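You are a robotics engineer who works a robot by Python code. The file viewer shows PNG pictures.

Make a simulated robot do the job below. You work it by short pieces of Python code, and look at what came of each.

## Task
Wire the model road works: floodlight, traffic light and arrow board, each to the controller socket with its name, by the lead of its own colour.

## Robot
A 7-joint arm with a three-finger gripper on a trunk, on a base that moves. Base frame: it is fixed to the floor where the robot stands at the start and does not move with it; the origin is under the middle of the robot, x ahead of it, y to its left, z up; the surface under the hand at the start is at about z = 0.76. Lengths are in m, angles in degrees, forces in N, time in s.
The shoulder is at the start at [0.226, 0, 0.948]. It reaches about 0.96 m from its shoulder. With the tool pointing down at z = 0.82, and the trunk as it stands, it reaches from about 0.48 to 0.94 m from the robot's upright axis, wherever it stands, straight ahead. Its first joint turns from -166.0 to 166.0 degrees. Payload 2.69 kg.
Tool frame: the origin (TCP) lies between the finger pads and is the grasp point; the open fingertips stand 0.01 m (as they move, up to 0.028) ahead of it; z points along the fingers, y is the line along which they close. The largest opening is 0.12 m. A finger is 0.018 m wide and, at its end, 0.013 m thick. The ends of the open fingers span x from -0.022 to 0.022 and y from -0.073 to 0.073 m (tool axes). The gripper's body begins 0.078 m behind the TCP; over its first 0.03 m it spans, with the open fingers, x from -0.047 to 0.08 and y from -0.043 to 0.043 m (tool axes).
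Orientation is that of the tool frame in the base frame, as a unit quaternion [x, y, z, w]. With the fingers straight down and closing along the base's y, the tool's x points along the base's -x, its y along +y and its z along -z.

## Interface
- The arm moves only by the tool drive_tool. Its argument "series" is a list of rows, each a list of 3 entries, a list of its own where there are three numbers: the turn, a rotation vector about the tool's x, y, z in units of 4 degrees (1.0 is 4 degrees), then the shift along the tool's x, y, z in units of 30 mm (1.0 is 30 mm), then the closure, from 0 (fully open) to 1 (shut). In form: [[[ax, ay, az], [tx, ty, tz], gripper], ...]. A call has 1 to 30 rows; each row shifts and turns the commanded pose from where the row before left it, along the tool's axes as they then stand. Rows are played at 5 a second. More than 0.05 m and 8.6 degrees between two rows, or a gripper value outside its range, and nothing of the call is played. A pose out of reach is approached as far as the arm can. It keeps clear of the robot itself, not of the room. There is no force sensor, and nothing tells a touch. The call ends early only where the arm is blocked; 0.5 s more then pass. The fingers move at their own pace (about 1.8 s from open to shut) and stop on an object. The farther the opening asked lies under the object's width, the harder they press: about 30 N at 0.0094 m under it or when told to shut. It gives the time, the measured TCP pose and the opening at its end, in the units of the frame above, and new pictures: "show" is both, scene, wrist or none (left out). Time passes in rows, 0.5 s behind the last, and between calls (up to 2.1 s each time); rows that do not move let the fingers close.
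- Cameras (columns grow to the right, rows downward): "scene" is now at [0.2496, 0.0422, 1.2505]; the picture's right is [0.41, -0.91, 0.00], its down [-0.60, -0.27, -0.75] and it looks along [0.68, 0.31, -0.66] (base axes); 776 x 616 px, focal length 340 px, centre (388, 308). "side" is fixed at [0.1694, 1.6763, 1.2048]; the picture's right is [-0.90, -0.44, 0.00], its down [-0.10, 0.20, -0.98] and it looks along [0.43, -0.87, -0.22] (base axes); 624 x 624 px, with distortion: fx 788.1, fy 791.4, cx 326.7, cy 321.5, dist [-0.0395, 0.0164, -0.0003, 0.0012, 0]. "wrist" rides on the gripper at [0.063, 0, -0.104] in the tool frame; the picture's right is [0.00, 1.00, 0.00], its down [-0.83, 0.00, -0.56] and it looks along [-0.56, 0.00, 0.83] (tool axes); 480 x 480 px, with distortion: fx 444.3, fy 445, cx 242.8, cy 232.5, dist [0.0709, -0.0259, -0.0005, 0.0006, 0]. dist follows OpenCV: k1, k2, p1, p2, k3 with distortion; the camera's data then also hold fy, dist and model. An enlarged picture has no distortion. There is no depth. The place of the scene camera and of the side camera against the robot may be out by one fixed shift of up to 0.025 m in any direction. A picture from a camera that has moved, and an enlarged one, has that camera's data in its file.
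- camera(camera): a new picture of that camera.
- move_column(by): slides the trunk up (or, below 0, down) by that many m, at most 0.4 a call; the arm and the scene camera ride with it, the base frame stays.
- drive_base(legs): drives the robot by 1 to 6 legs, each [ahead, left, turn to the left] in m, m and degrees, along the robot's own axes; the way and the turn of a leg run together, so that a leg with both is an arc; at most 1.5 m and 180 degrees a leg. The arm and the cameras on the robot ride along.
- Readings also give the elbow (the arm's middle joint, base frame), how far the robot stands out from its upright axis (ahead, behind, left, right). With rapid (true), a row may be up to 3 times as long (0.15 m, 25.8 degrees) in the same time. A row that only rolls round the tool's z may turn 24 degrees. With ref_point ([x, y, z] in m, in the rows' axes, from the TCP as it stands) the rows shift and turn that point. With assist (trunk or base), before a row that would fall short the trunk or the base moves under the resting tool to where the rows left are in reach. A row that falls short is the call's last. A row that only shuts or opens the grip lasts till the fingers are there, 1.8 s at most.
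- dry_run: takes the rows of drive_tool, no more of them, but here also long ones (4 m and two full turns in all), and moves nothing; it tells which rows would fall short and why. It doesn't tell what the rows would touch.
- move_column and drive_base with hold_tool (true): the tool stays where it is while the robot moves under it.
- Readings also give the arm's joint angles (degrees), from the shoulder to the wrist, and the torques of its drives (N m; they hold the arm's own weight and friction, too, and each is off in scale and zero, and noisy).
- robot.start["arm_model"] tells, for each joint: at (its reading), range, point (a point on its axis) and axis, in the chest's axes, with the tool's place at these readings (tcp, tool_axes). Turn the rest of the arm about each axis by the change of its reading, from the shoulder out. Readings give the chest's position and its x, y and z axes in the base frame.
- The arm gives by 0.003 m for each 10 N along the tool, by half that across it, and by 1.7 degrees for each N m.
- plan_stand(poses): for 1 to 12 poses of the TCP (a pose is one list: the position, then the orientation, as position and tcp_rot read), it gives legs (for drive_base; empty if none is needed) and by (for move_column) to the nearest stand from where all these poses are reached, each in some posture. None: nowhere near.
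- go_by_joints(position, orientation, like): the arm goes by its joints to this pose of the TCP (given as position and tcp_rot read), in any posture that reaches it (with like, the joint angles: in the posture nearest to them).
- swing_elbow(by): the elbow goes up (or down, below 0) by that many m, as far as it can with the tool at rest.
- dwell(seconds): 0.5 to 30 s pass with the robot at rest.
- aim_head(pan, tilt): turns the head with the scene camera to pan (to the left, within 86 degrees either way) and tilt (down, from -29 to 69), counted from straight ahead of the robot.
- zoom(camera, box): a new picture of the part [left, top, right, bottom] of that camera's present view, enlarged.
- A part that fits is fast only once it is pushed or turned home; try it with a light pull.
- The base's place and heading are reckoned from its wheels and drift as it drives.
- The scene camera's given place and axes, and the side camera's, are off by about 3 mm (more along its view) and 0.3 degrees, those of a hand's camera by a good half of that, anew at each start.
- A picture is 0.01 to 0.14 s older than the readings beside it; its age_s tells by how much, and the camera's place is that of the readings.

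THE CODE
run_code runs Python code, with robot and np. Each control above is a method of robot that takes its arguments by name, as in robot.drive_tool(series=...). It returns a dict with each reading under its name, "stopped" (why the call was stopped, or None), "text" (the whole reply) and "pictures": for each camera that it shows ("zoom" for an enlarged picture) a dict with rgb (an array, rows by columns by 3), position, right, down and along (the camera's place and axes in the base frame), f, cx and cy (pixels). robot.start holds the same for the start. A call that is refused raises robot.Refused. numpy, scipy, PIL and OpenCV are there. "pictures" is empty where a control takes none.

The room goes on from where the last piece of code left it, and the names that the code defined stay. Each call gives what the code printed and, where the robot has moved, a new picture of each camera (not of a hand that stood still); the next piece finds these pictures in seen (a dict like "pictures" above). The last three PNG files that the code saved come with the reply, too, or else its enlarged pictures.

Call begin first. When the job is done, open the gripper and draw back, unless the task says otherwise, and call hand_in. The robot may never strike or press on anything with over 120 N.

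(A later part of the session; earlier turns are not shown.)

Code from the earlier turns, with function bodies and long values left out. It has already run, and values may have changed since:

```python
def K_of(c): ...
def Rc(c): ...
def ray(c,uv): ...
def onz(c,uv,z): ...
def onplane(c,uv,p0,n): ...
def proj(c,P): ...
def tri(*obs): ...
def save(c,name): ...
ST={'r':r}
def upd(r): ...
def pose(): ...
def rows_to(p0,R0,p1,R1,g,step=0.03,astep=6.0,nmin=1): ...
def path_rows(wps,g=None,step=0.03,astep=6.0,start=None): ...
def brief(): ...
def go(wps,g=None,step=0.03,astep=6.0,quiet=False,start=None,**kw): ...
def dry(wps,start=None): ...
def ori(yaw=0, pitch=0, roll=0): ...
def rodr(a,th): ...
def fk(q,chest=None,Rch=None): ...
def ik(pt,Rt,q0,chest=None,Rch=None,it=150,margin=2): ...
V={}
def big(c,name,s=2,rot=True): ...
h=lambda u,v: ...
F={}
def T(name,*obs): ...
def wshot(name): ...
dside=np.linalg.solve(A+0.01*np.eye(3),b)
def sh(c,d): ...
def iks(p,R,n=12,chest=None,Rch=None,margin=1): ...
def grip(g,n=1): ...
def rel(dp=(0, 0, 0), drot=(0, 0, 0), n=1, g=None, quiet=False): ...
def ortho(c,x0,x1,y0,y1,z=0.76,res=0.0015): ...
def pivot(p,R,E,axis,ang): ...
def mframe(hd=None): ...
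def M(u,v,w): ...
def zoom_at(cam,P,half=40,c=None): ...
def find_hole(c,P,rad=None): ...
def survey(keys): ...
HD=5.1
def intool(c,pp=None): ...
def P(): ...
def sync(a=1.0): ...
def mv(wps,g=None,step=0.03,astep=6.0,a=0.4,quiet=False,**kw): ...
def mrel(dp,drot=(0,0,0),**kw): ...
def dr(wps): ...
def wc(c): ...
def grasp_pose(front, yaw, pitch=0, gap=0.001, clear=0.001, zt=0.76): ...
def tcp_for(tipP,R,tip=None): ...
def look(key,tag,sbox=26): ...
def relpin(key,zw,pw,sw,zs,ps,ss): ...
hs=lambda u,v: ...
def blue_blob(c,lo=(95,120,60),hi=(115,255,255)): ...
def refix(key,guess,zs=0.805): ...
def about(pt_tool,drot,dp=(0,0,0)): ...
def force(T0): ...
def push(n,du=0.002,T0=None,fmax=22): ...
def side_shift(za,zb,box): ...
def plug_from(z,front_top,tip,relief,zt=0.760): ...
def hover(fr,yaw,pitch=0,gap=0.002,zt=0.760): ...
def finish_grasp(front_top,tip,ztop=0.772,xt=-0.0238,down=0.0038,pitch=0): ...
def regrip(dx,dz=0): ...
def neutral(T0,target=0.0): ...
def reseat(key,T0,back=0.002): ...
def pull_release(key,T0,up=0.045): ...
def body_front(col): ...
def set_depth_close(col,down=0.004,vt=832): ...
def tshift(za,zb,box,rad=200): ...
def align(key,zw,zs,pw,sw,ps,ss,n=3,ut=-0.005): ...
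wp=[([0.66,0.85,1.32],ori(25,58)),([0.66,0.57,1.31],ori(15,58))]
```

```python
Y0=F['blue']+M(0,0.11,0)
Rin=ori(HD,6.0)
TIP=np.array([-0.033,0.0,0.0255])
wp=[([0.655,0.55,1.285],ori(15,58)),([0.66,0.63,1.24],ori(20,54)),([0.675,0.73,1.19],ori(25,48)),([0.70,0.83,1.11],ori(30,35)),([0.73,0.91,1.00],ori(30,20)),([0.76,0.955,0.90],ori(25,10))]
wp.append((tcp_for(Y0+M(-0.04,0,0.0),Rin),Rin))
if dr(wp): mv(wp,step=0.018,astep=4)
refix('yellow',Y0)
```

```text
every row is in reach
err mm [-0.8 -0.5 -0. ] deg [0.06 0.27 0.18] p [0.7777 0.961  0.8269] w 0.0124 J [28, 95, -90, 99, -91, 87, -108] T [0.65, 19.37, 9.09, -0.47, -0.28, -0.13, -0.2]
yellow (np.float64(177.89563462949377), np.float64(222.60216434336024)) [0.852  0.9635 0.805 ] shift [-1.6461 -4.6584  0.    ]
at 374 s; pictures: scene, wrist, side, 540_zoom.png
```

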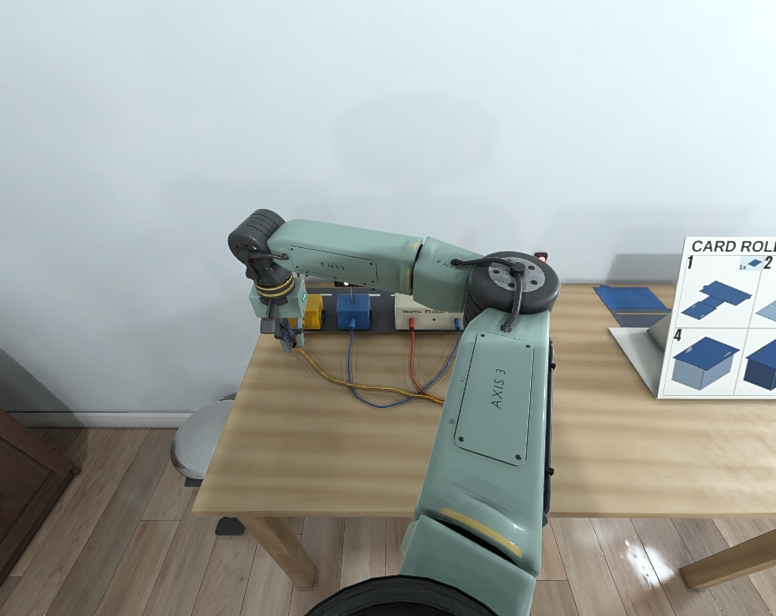

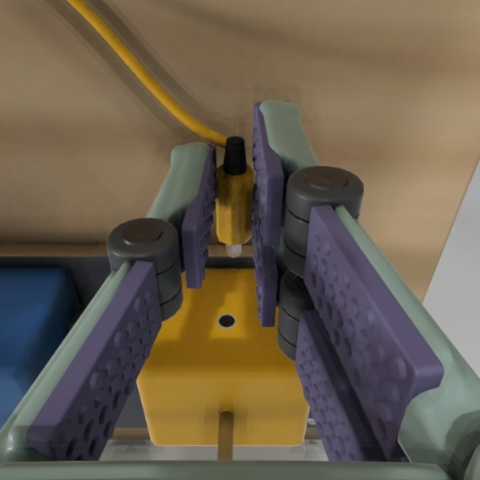

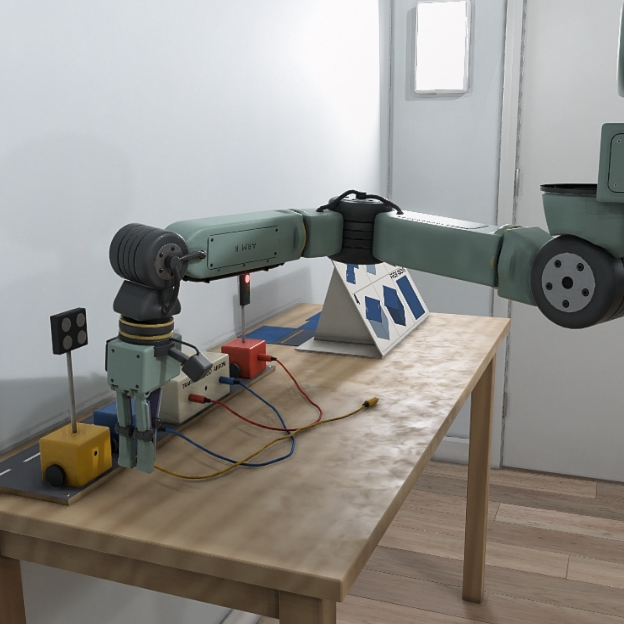

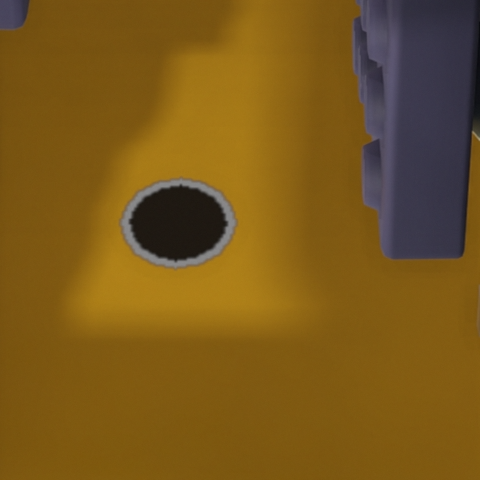

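```python
mv([(tcp_for(F['yellow']+M(-0.008,0,0),Rin),Rin)],step=0.008)
zw,zs=look('yellow','k1')
```

```text
err mm [0.2 1.1 0.7] deg [ 0.2  -0.31  0.19] p [0.8089 0.9608 0.8276] w 0.0124 J [26, 95, -90, 93, -91, 87, -112] T [0.45, 21.19, 9.39, -0.13, -0.25, -0.2, -0.1]
at 375 s; pictures: scene, wrist, side, a.png, b.png
```

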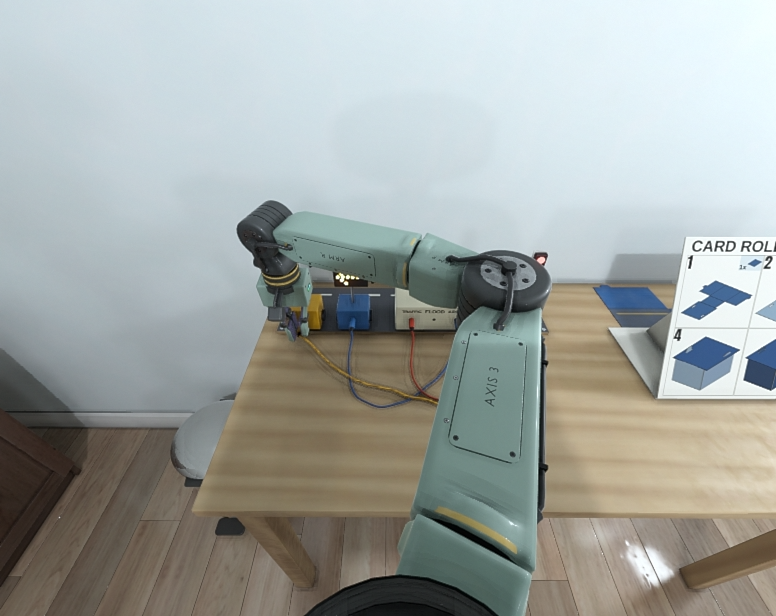

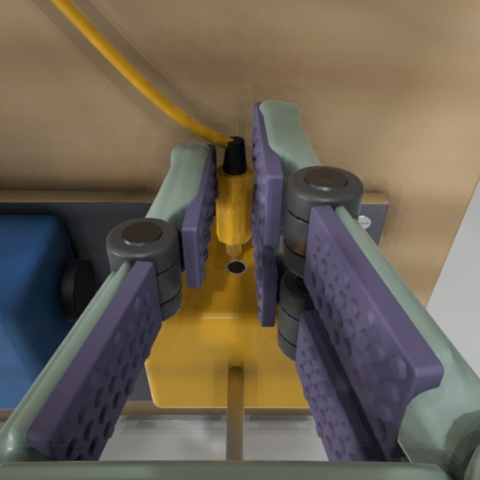

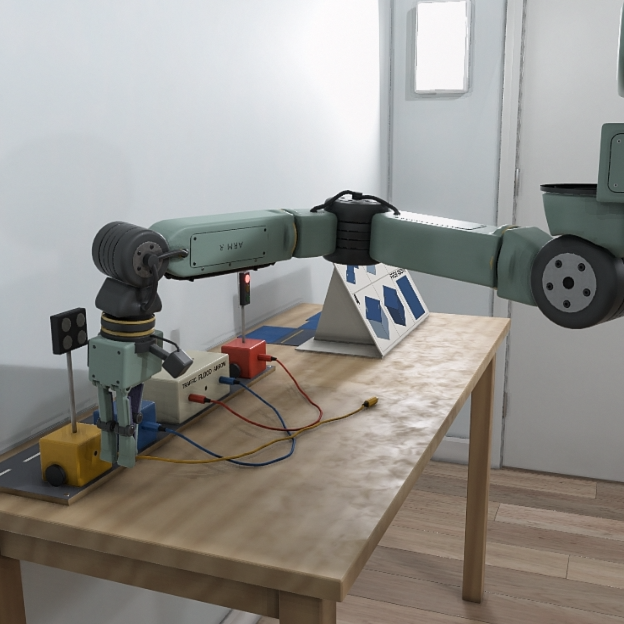

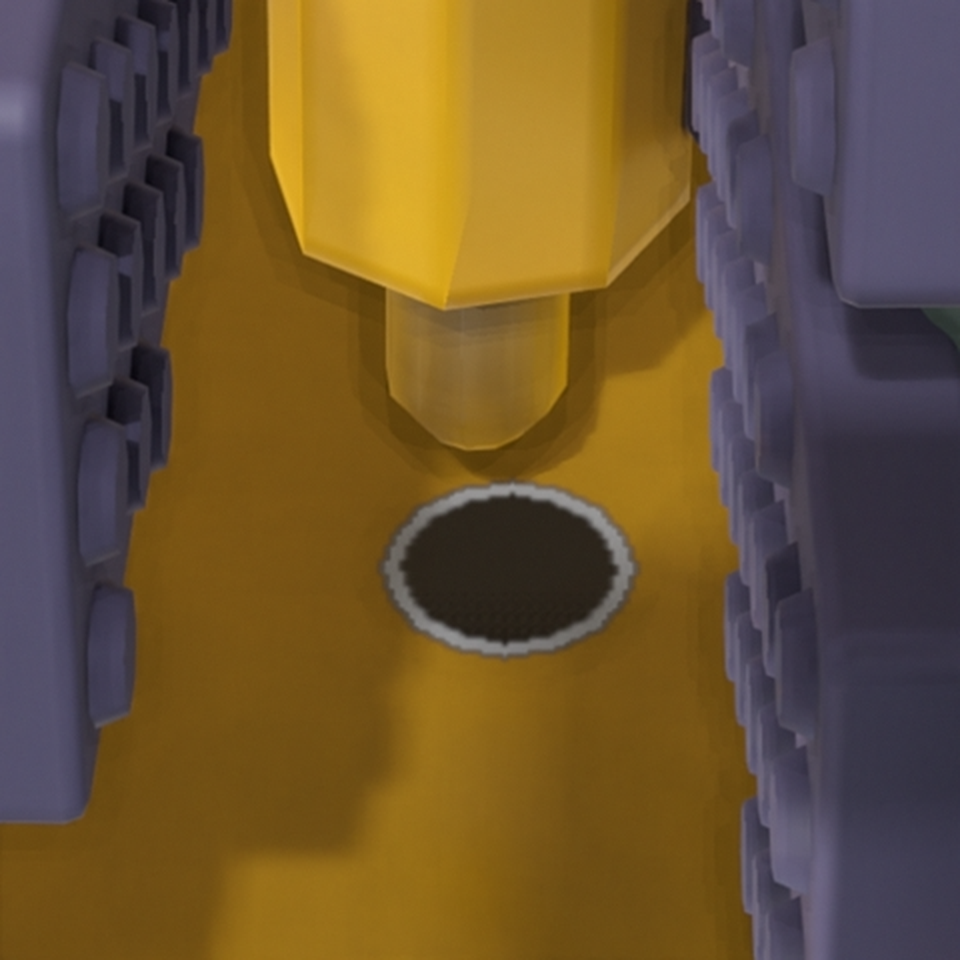

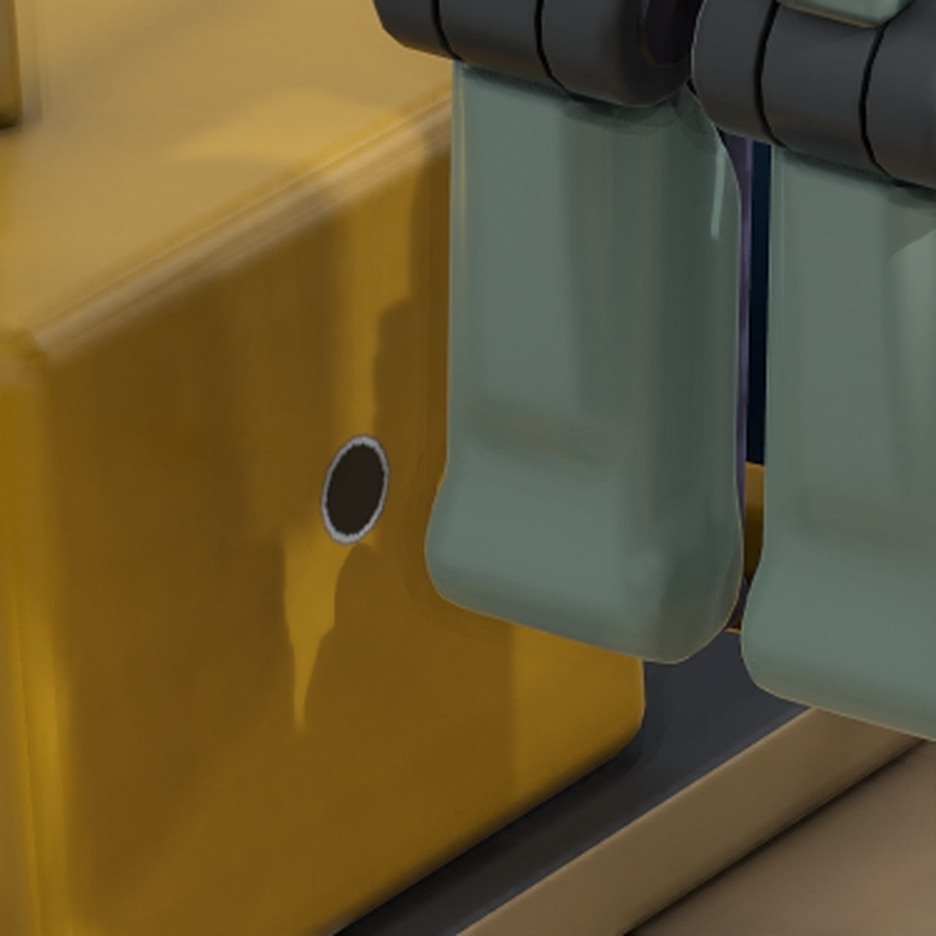

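```python
zw0,zs0=zw,zs
PINC=np.array([-0.0305,0,0.0255])
mv([about(PINC,[0,0,12])],astep=3,a=0)
zw,zs=look('yellow','k2')
```

```text
err mm [-1.9 -0.2  0.2] deg [ 0.2  -0.11 -0.24] p [0.8082 0.9531 0.8274] w 0.0124 J [28, 94, -90, 94, -91, 86, -125] T [0.38, 19.92, 9.64, -0.92, -0.07, -0.12, -0.19]
at 377 s; pictures: scene, wrist, side, a.png, b.png
```

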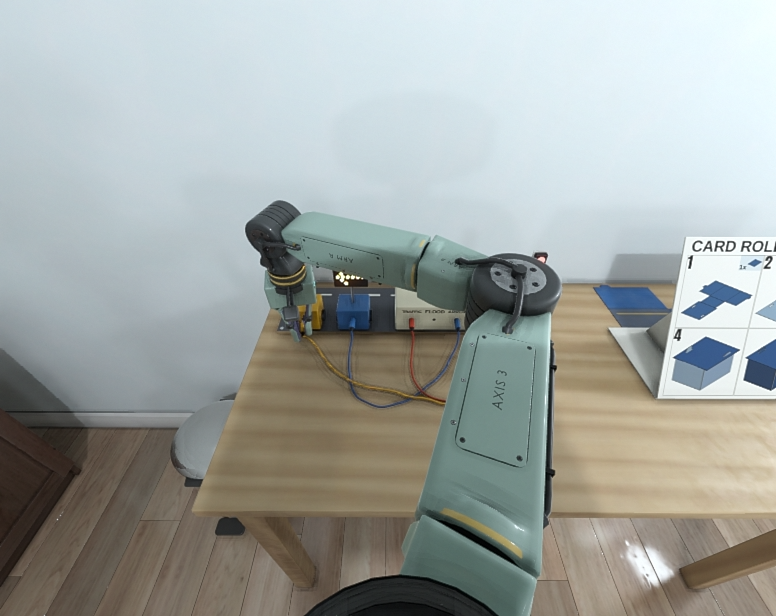

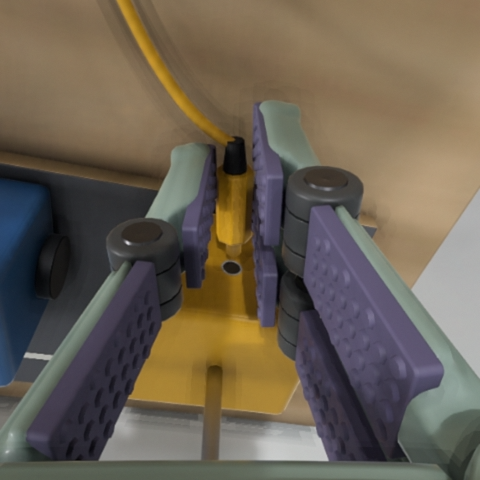

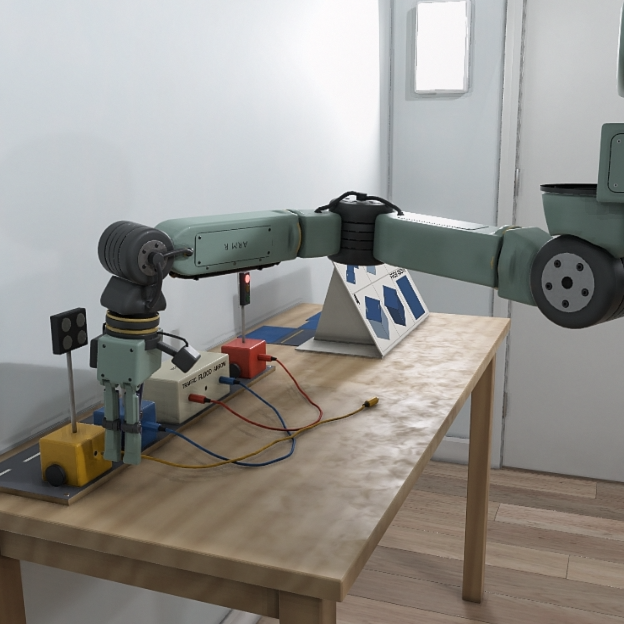

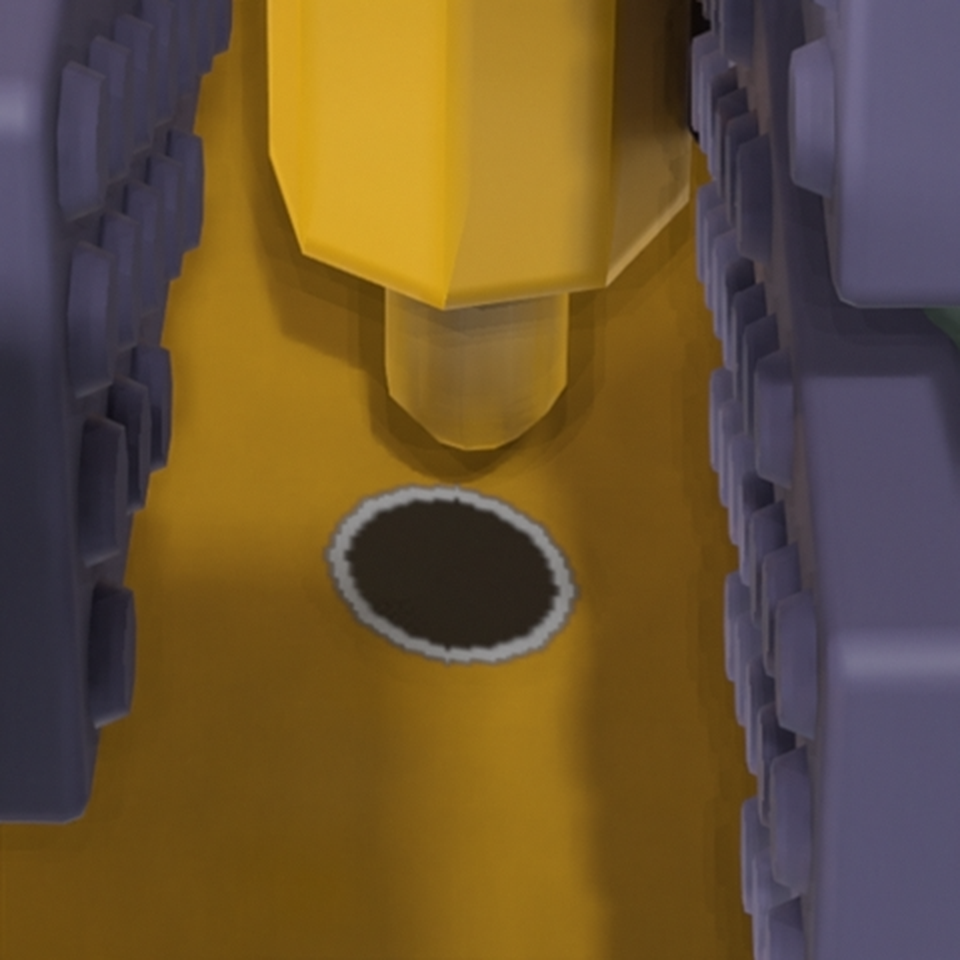

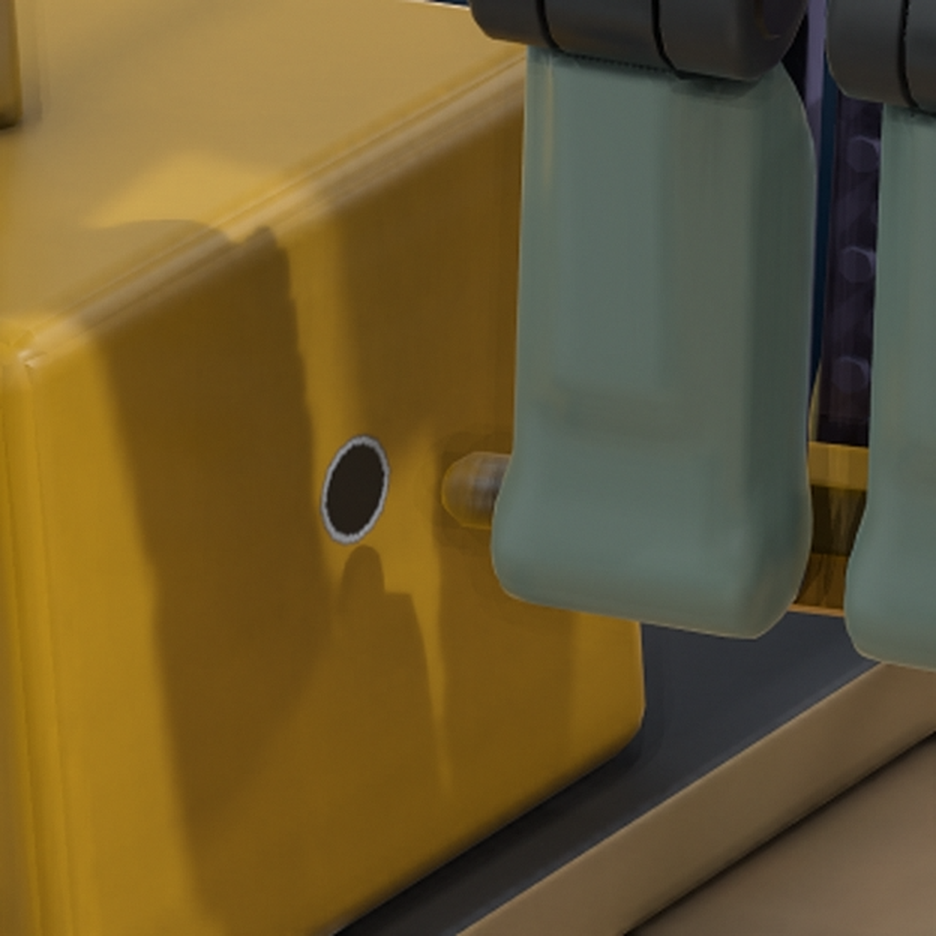

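```python
d2=relpin('yellow',zw,h(477,359),h(452,574),zs,hs(477,490),hs(355,489))
mv([about(PINC,[0,0,-12])],astep=3,a=0)
zw,zs=look('yellow','k3')
s1,m1=tshift(zw0,zw,(255-72,285-50,255+72,285+50));print(s1,m1)
swp=np.array([510,570])+2*s1
S=F['yellow']
o,v=ray(zw,h(*swp));cw=sh(zw,(S-o)-v*((S-o)@v))
Pp=onz(cw,h(477,359),S[2]+d2[2])
o,v=ray(zs,hs(355,489));cs=sh(zs,(S-o)-v*((S-o)@v))
psx=(proj(cs,Pp)[0]+0.17)*1.5;print(psx,swp)
d=align('yellow',zw,zs,(477,359),tuple(swp),tuple(psx),(355,489))
```

```text
pin centre rel. socket u,v,w mm [-9.8778 -1.1496  0.9115] res [0.06 0.06]
err mm [-0.4 -0.3  1.3] deg [ 0.01 -0.18 -0.12] p [0.8084 0.9598 0.8285] w 0.0124 J [26, 95, -90, 93, -91, 87, -112] T [0.57, 20.58, 9.36, -0.46, -0.2, -0.18, -0.21]
[ 11 -14] 0.95
[467.4179 485.7027] [532 542]
pin centre rel. socket u,v,w mm [-8.6285 -1.6342  0.9115] res [0. 0.]
shifts [-18 -37] 0.9 [-37   4] 0.99
pin centre rel. socket u,v,w mm [-4.6707 -0.5112  0.2385] res [0.08 0.08]
shifts [-39 -14] 0.88 [-35  19] 0.99
pin centre rel. socket u,v,w mm [-5.7268  0.7463 -0.8026] res [0. 0.]
shifts [-21 -41] 0.9 [-34  -2] 0.99
pin centre rel. socket u,v,w mm [-5.2246 -0.3204  1.1207] res [0.03 0.03]
at 380 s; pictures: scene, wrist, side, a.png, b.png
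```

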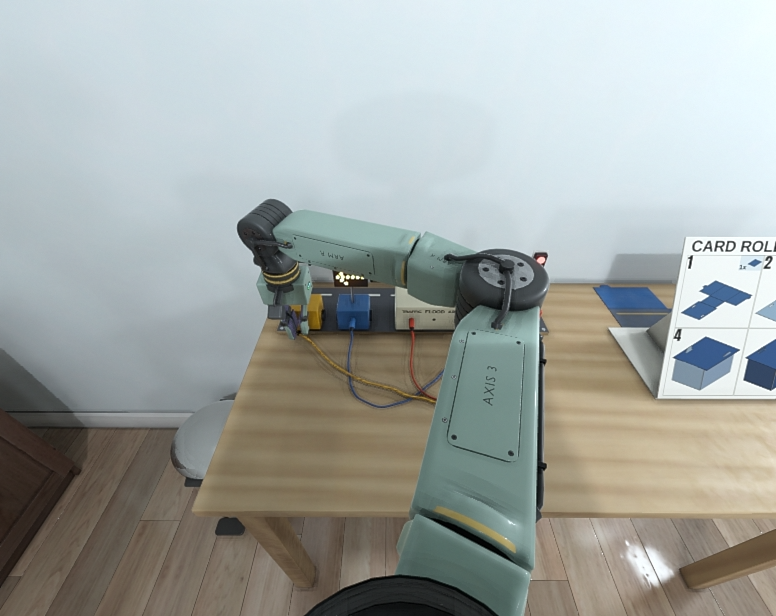

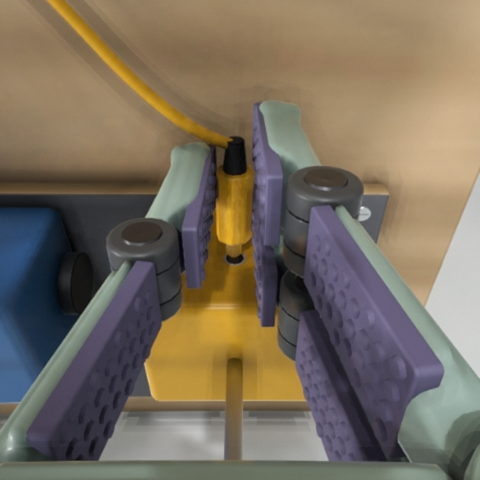

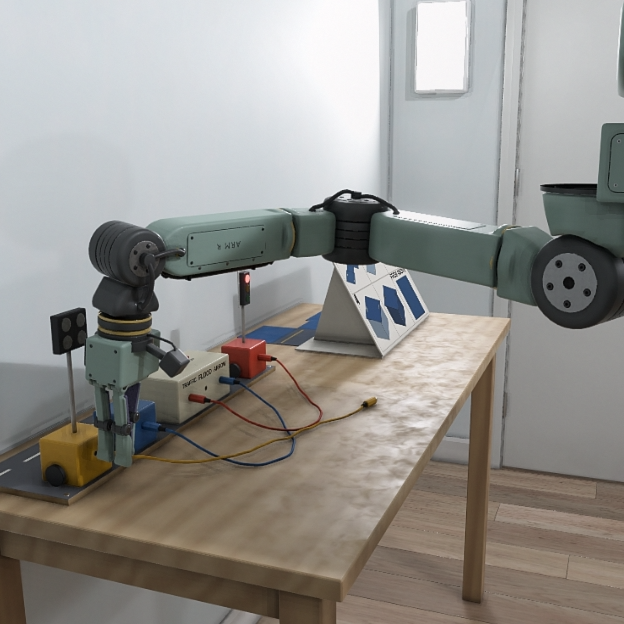

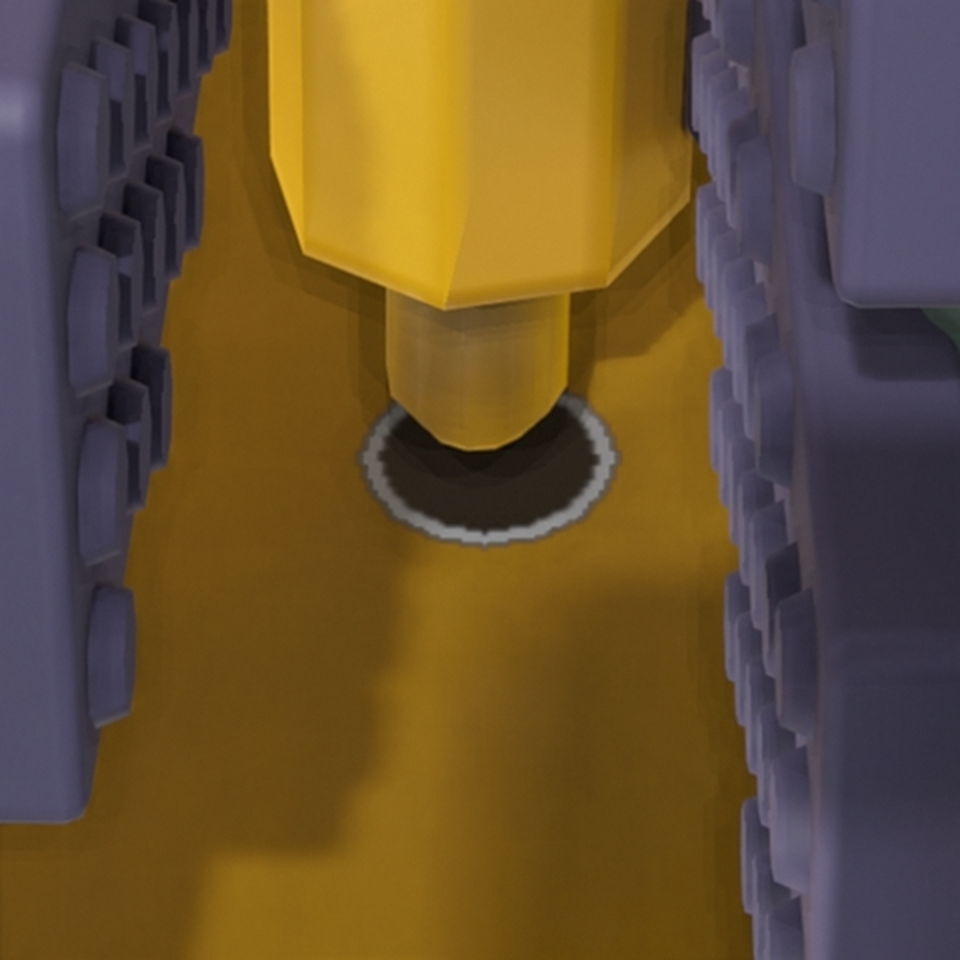

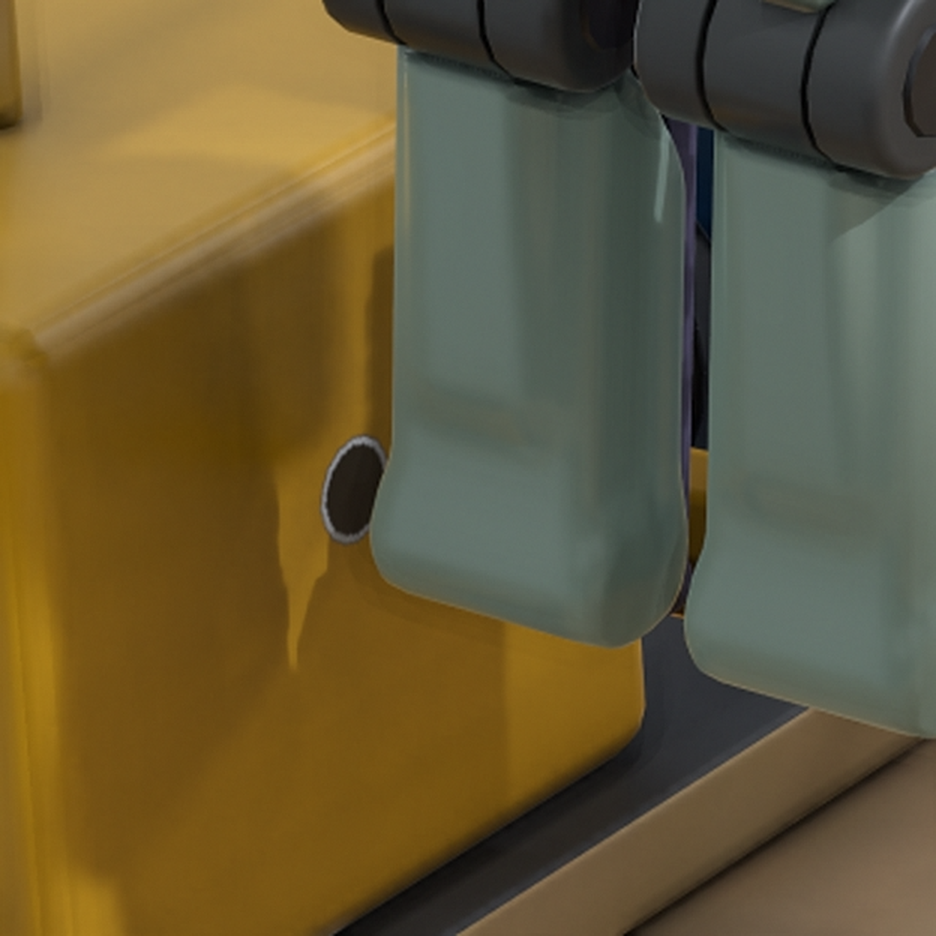

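```python
mrel(M(0.001,0.0002,-0.0008),a=0,quiet=True)
T0=np.array(ST['r']['joint torques'])
push(10,0.002,T0,fmax=14)
zw,zs=look('yellow','k4')
z=zoom_at('side',F['yellow']+M(0,0,0.09)-dside,90);save(z,'c.png')
```

```text
0 lag uvw [-1.   0.4  0.2] F [-0.2 -0.2 -0.3] w 0.0124 rot [ 0.  -0.2 -0.1]
1 lag uvw [-0.8 -1.1  0.5] F [0.9 0.6 0.6] w 0.0124 rot [ 0.   0.  -0.1]
2 lag uvw [-2.2  0.5  0.4] F [ 4.4  1.1 -0.3] w 0.0124 rot [-0.   0.2 -0.1]
3 lag uvw [-2.6  0.4  0.9] F [ 6.3  2.7 -0. ] w 0.0124 rot [-0.2  0.3 -0.2]
4 lag uvw [-3.3 -0.8  1.4] F [8.6 2.5 0.1] w 0.0124 rot [-0.2  0.4 -0.1]
5 lag uvw [-3.6  0.   0.6] F [10.1  2.5  0.1] w 0.0124 rot [-0.1  0.5 -0.1]
6 lag uvw [-3.4 -1.8 -0. ] F [ 8.2  2.4 -0.1] w 0.0124 rot [-0.2  0.4 -0.1]
7 lag uvw [-4.5  0.2  0.3] F [10.4  2.4 -0.2] w 0.0124 rot [-0.2  0.5 -0.2]
8 lag uvw [-6.2  0.   0.5] F [17.7  2.5 -0.1] w 0.0124 rot [-0.4  0.8  0.1]
at 385 s; pictures: scene, wrist, side, a.png, b.png, c.png
```

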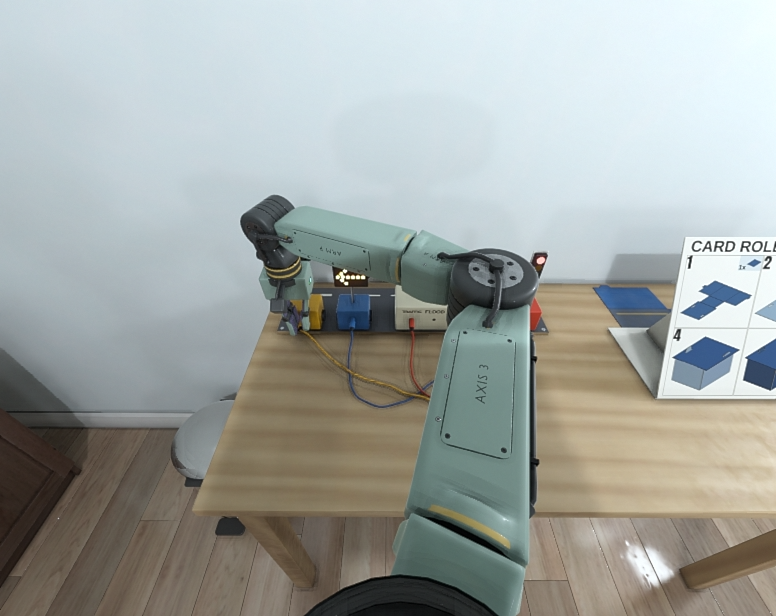

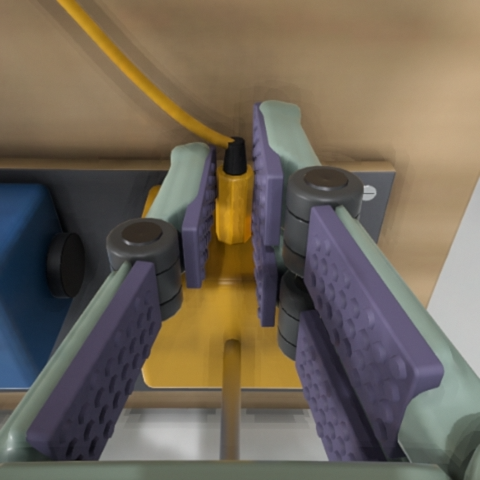

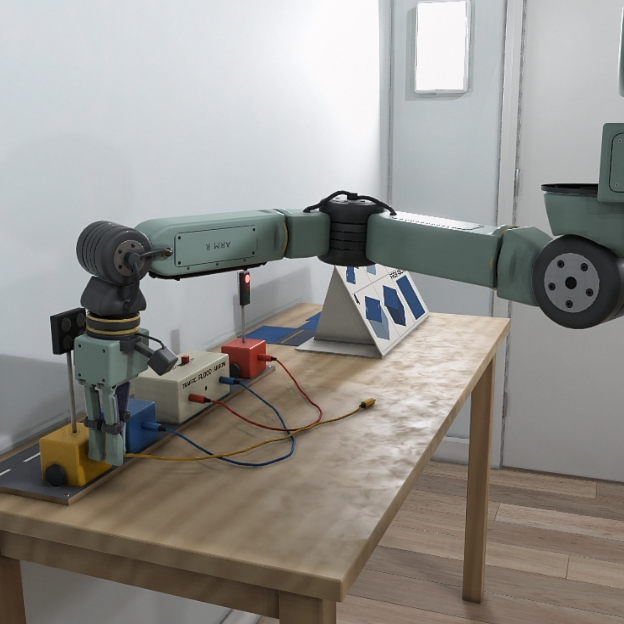

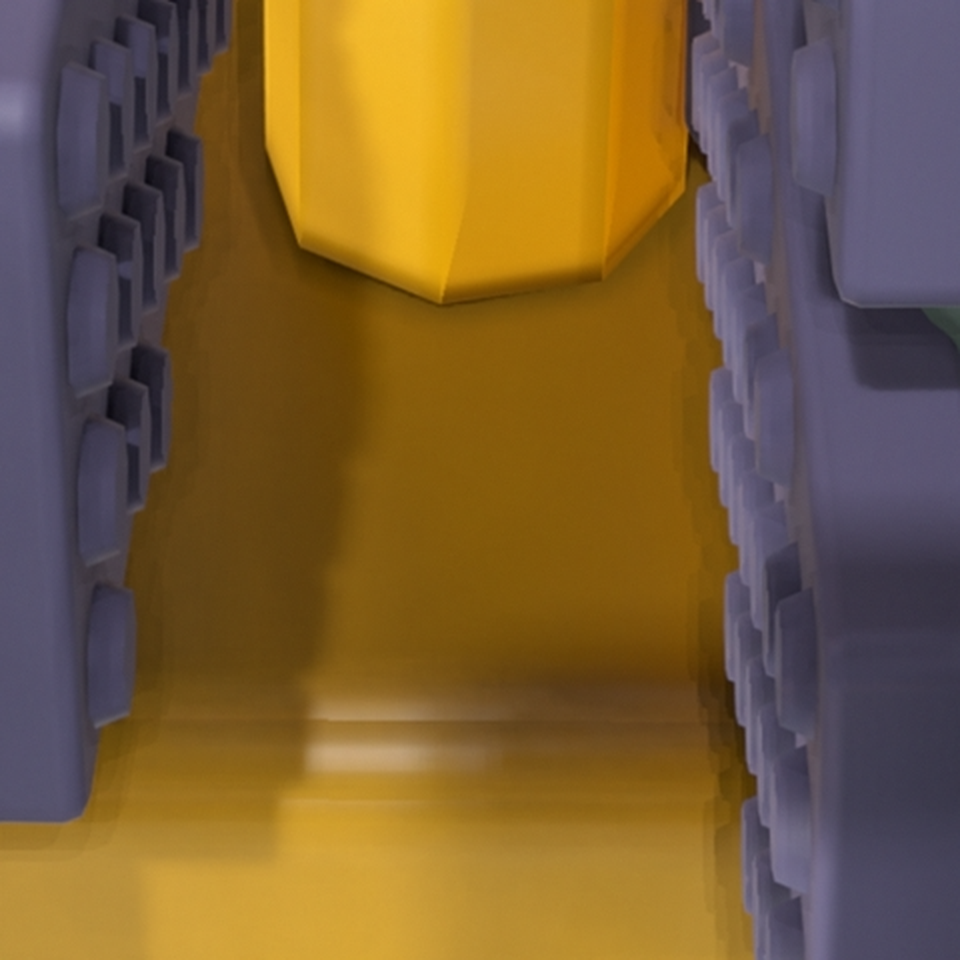

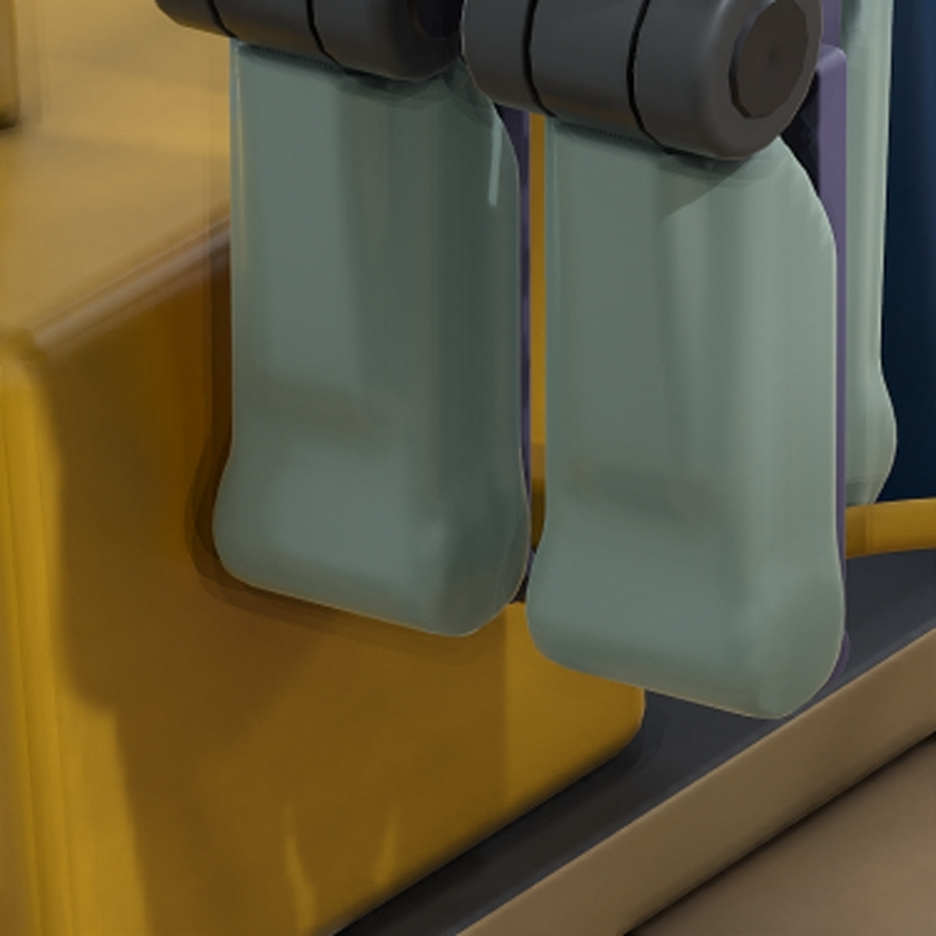

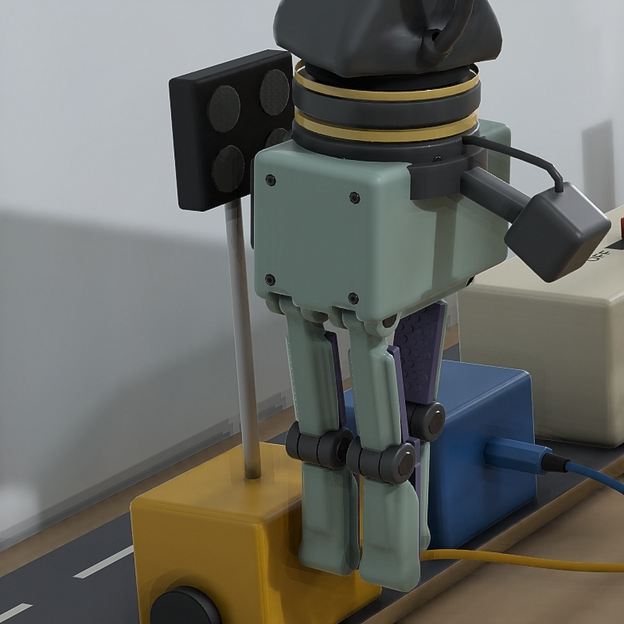

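```python
pull_release('yellow',T0)
zq=robot.zoom(camera='side',box=[338,374,398,434])['pictures']['zoom'];save(zq,'c.png')
```

```text
F [-3.9 -1.2  1.4]
finger shift under pull, px (2, 3, 0.98)
F [ 1.9  0.3 -0.7]
err mm [-1.7  0.1  1.8] deg [-0.11 -0.19 -0.02] p [0.7786 0.9593 0.8768] w 0.0243 J [28, 99, -86, 98, -87, 90, -109] T [0.08, 19.69, 8.9, -1.65, -0.13, 0.05, -0.23]
at 390 s; pictures: scene, wrist, side, b.png, a.png, c.png
```

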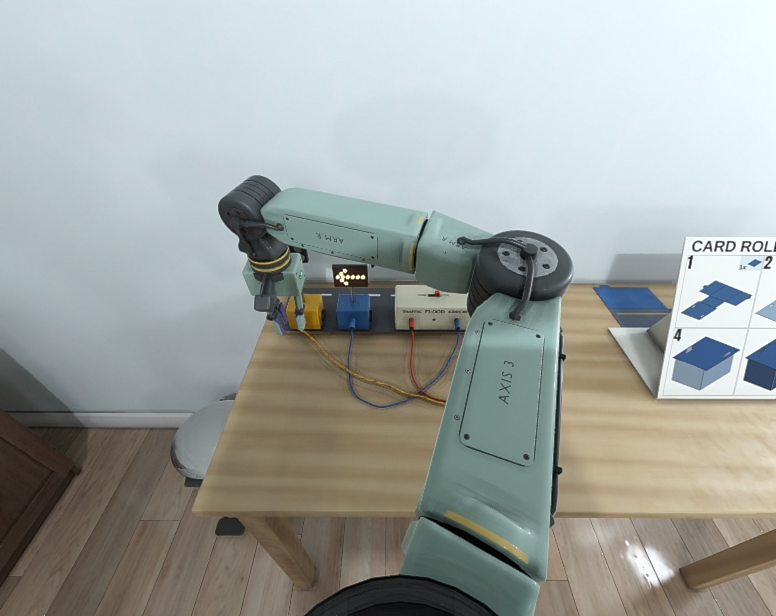

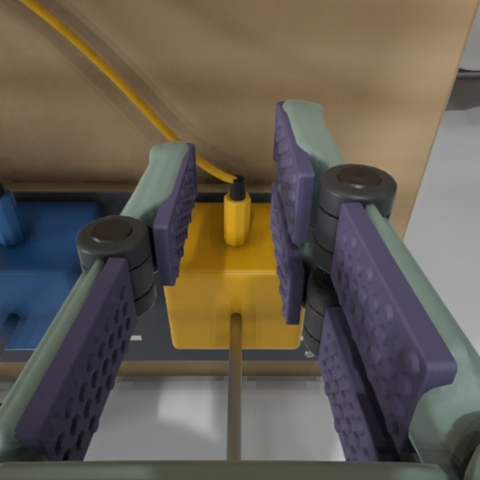

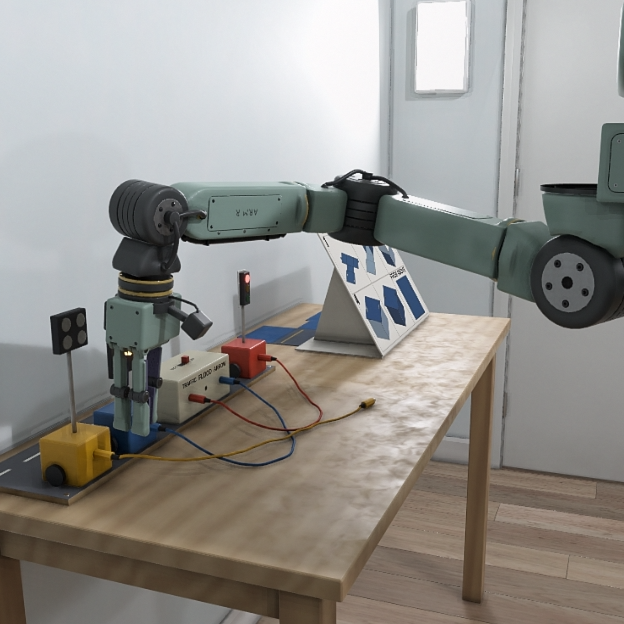

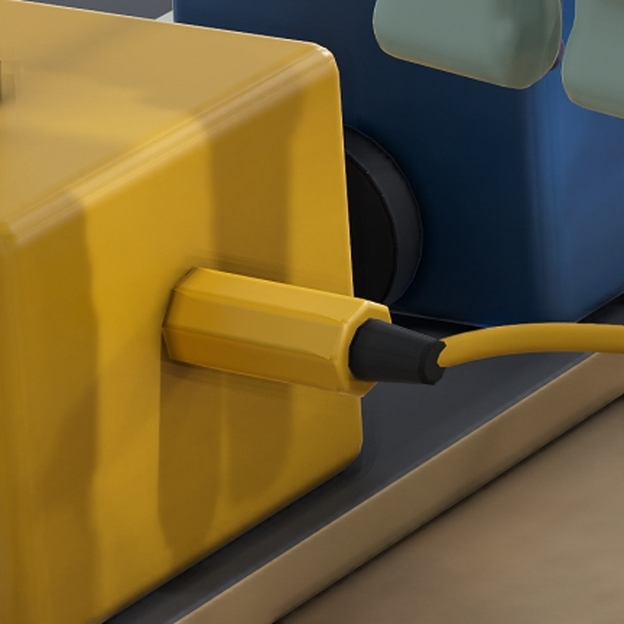

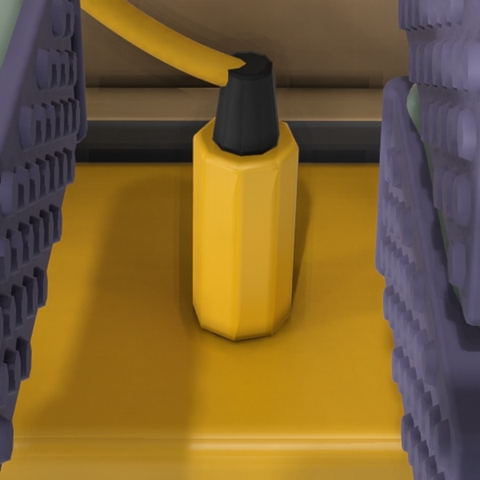

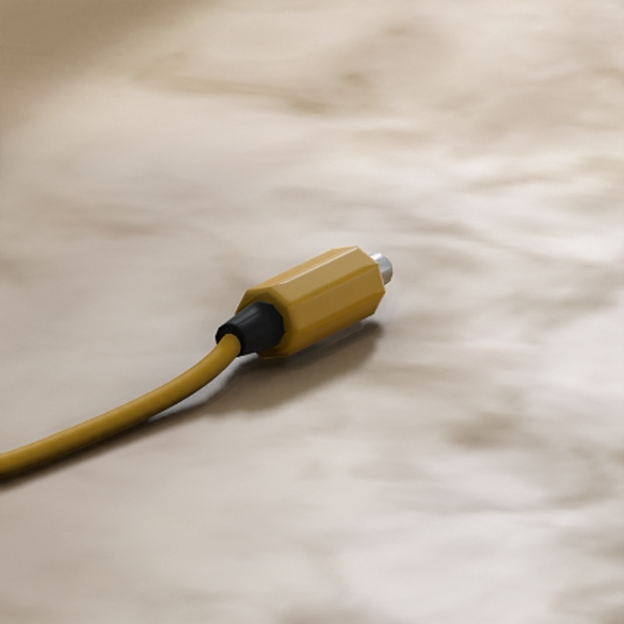

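```python
zq2=sh(zq,dside)
a=onz(zq2,(232,338),0.766);b=onz(zq2,(388,267),0.766);d=b-a;yaw=np.degrees(np.arctan2(d[1],d[0]));print(a,b,yaw)
pc_=(a+b)/2+[-0.008,0.002,0]
wp=[([0.71,0.80,0.90],ori(-40,0)),([pc_[0],pc_[1],0.85],ori(yaw,0))]
if dr(wp): mv(wp,g=0.7,astep=8)
wshot('p1');z=wc(zoom_at('wrist',pc_,80,V['p1']));V['p1z']=z
big(z,'a.png')
```

```text
[0.6701 0.5469 0.766 ] [0.6617 0.5033 0.766 ] -100.84781553690415
every row is in reach
err mm [-1.9  1.5  0.2] deg [ 0.25  0.06 -0.27] p [0.656  0.5286 0.8502] w 0.0363 J [95, 97, -85, 121, -81, 90, -46] T [-0.66, 16.21, 8.59, -0.52, -0.06, -0.1, -0.11]
at 394 s; pictures: scene, wrist, side, a.png
```

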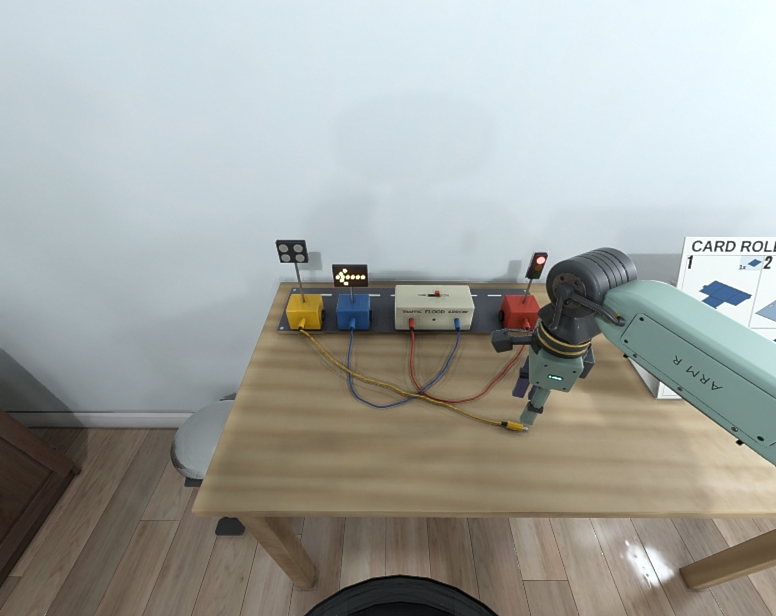

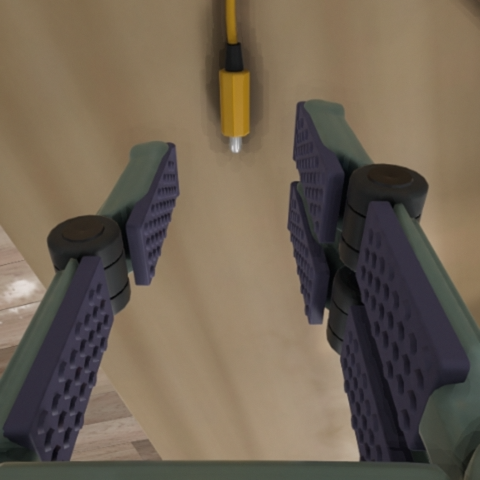

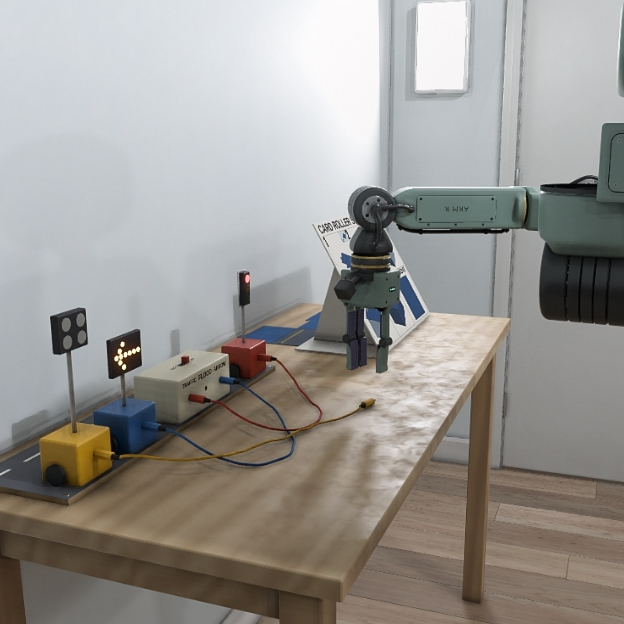

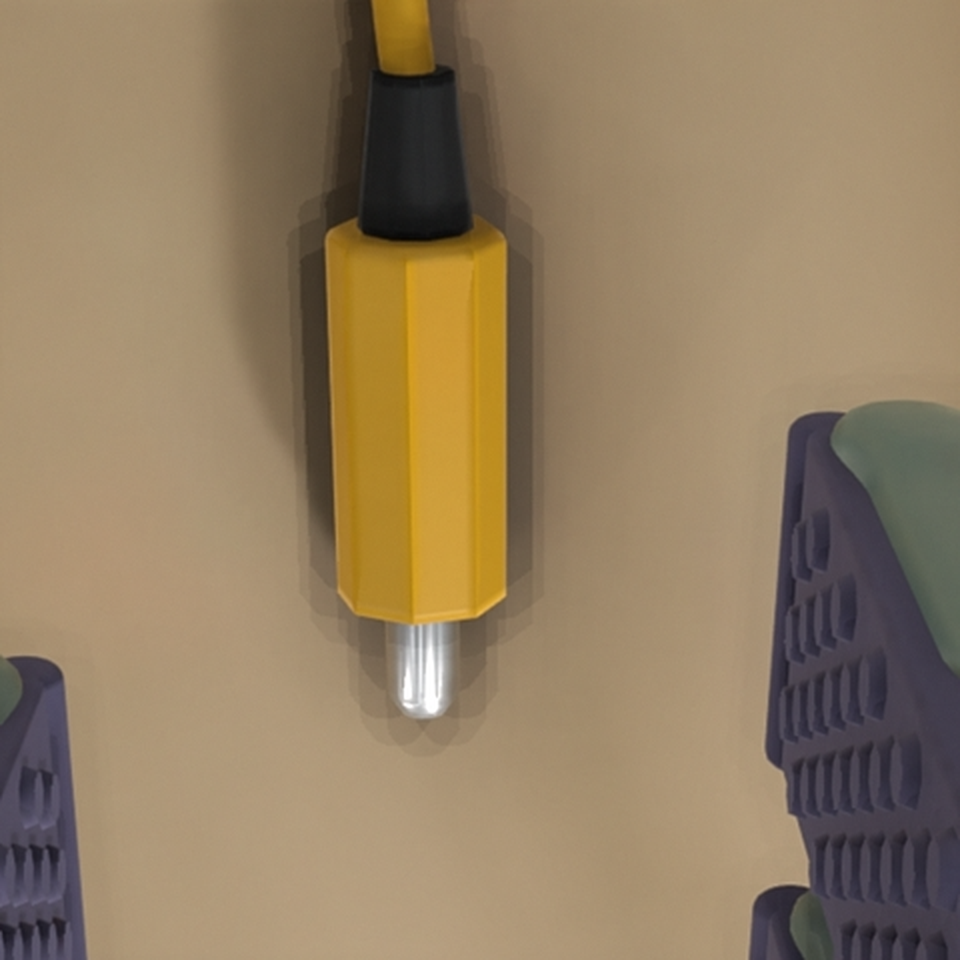

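```python
fr,yaw=plug_from(V['p1z'],(421,624),(423,719),(413,72))
pg,Rg_=hover(fr,yaw,pitch=0)
print(body_front('yellow'))
set_depth_close('yellow',0.004,vt=834)
```

```text
front [0.6539 0.5192 0.766 ] yaw -100.65252002418504 len 0.046393815709263875 pin 0.009968745925290755
err mm [-0.2 -1.   0.5] deg [-0.15  0.18  0.19] p [0.6582 0.5418 0.8115] w 0.0263 J [93, 95, -90, 123, -86, 87, -44] T [0.64, 15.83, 8.65, -0.22, -0.03, -0.04, -0.11]
err mm [-0.5 -0.8 -0.9] deg [-0.07  0.09  0.1 ] p [0.6579 0.542  0.7921] w 0.0263 J [93, 93, -93, 123, -88, 86, -44] T [-0.13, 15.9, 8.5, -0.2, -0.11, -0.1, -0.13]
(np.float64(501.0952208544533), np.int64(799))
err mm [-1.1  0.5  1.2] deg [-0.04  0.05  0.06] p [0.6571 0.543  0.7898] w 0.0263 J [93, 93, -92, 123, -89, 86, -44] T [-0.25, 15.39, 8.0, -0.26, -0.15, -0.08, -0.11]
front px 502 833 dx 0.1 dy 0.9
width 0.0122 (np.float64(492.8336944745395), np.int64(833)) [0.6572 0.5431 0.7897]
at 398 s; pictures: scene, wrist, side, a.png
```

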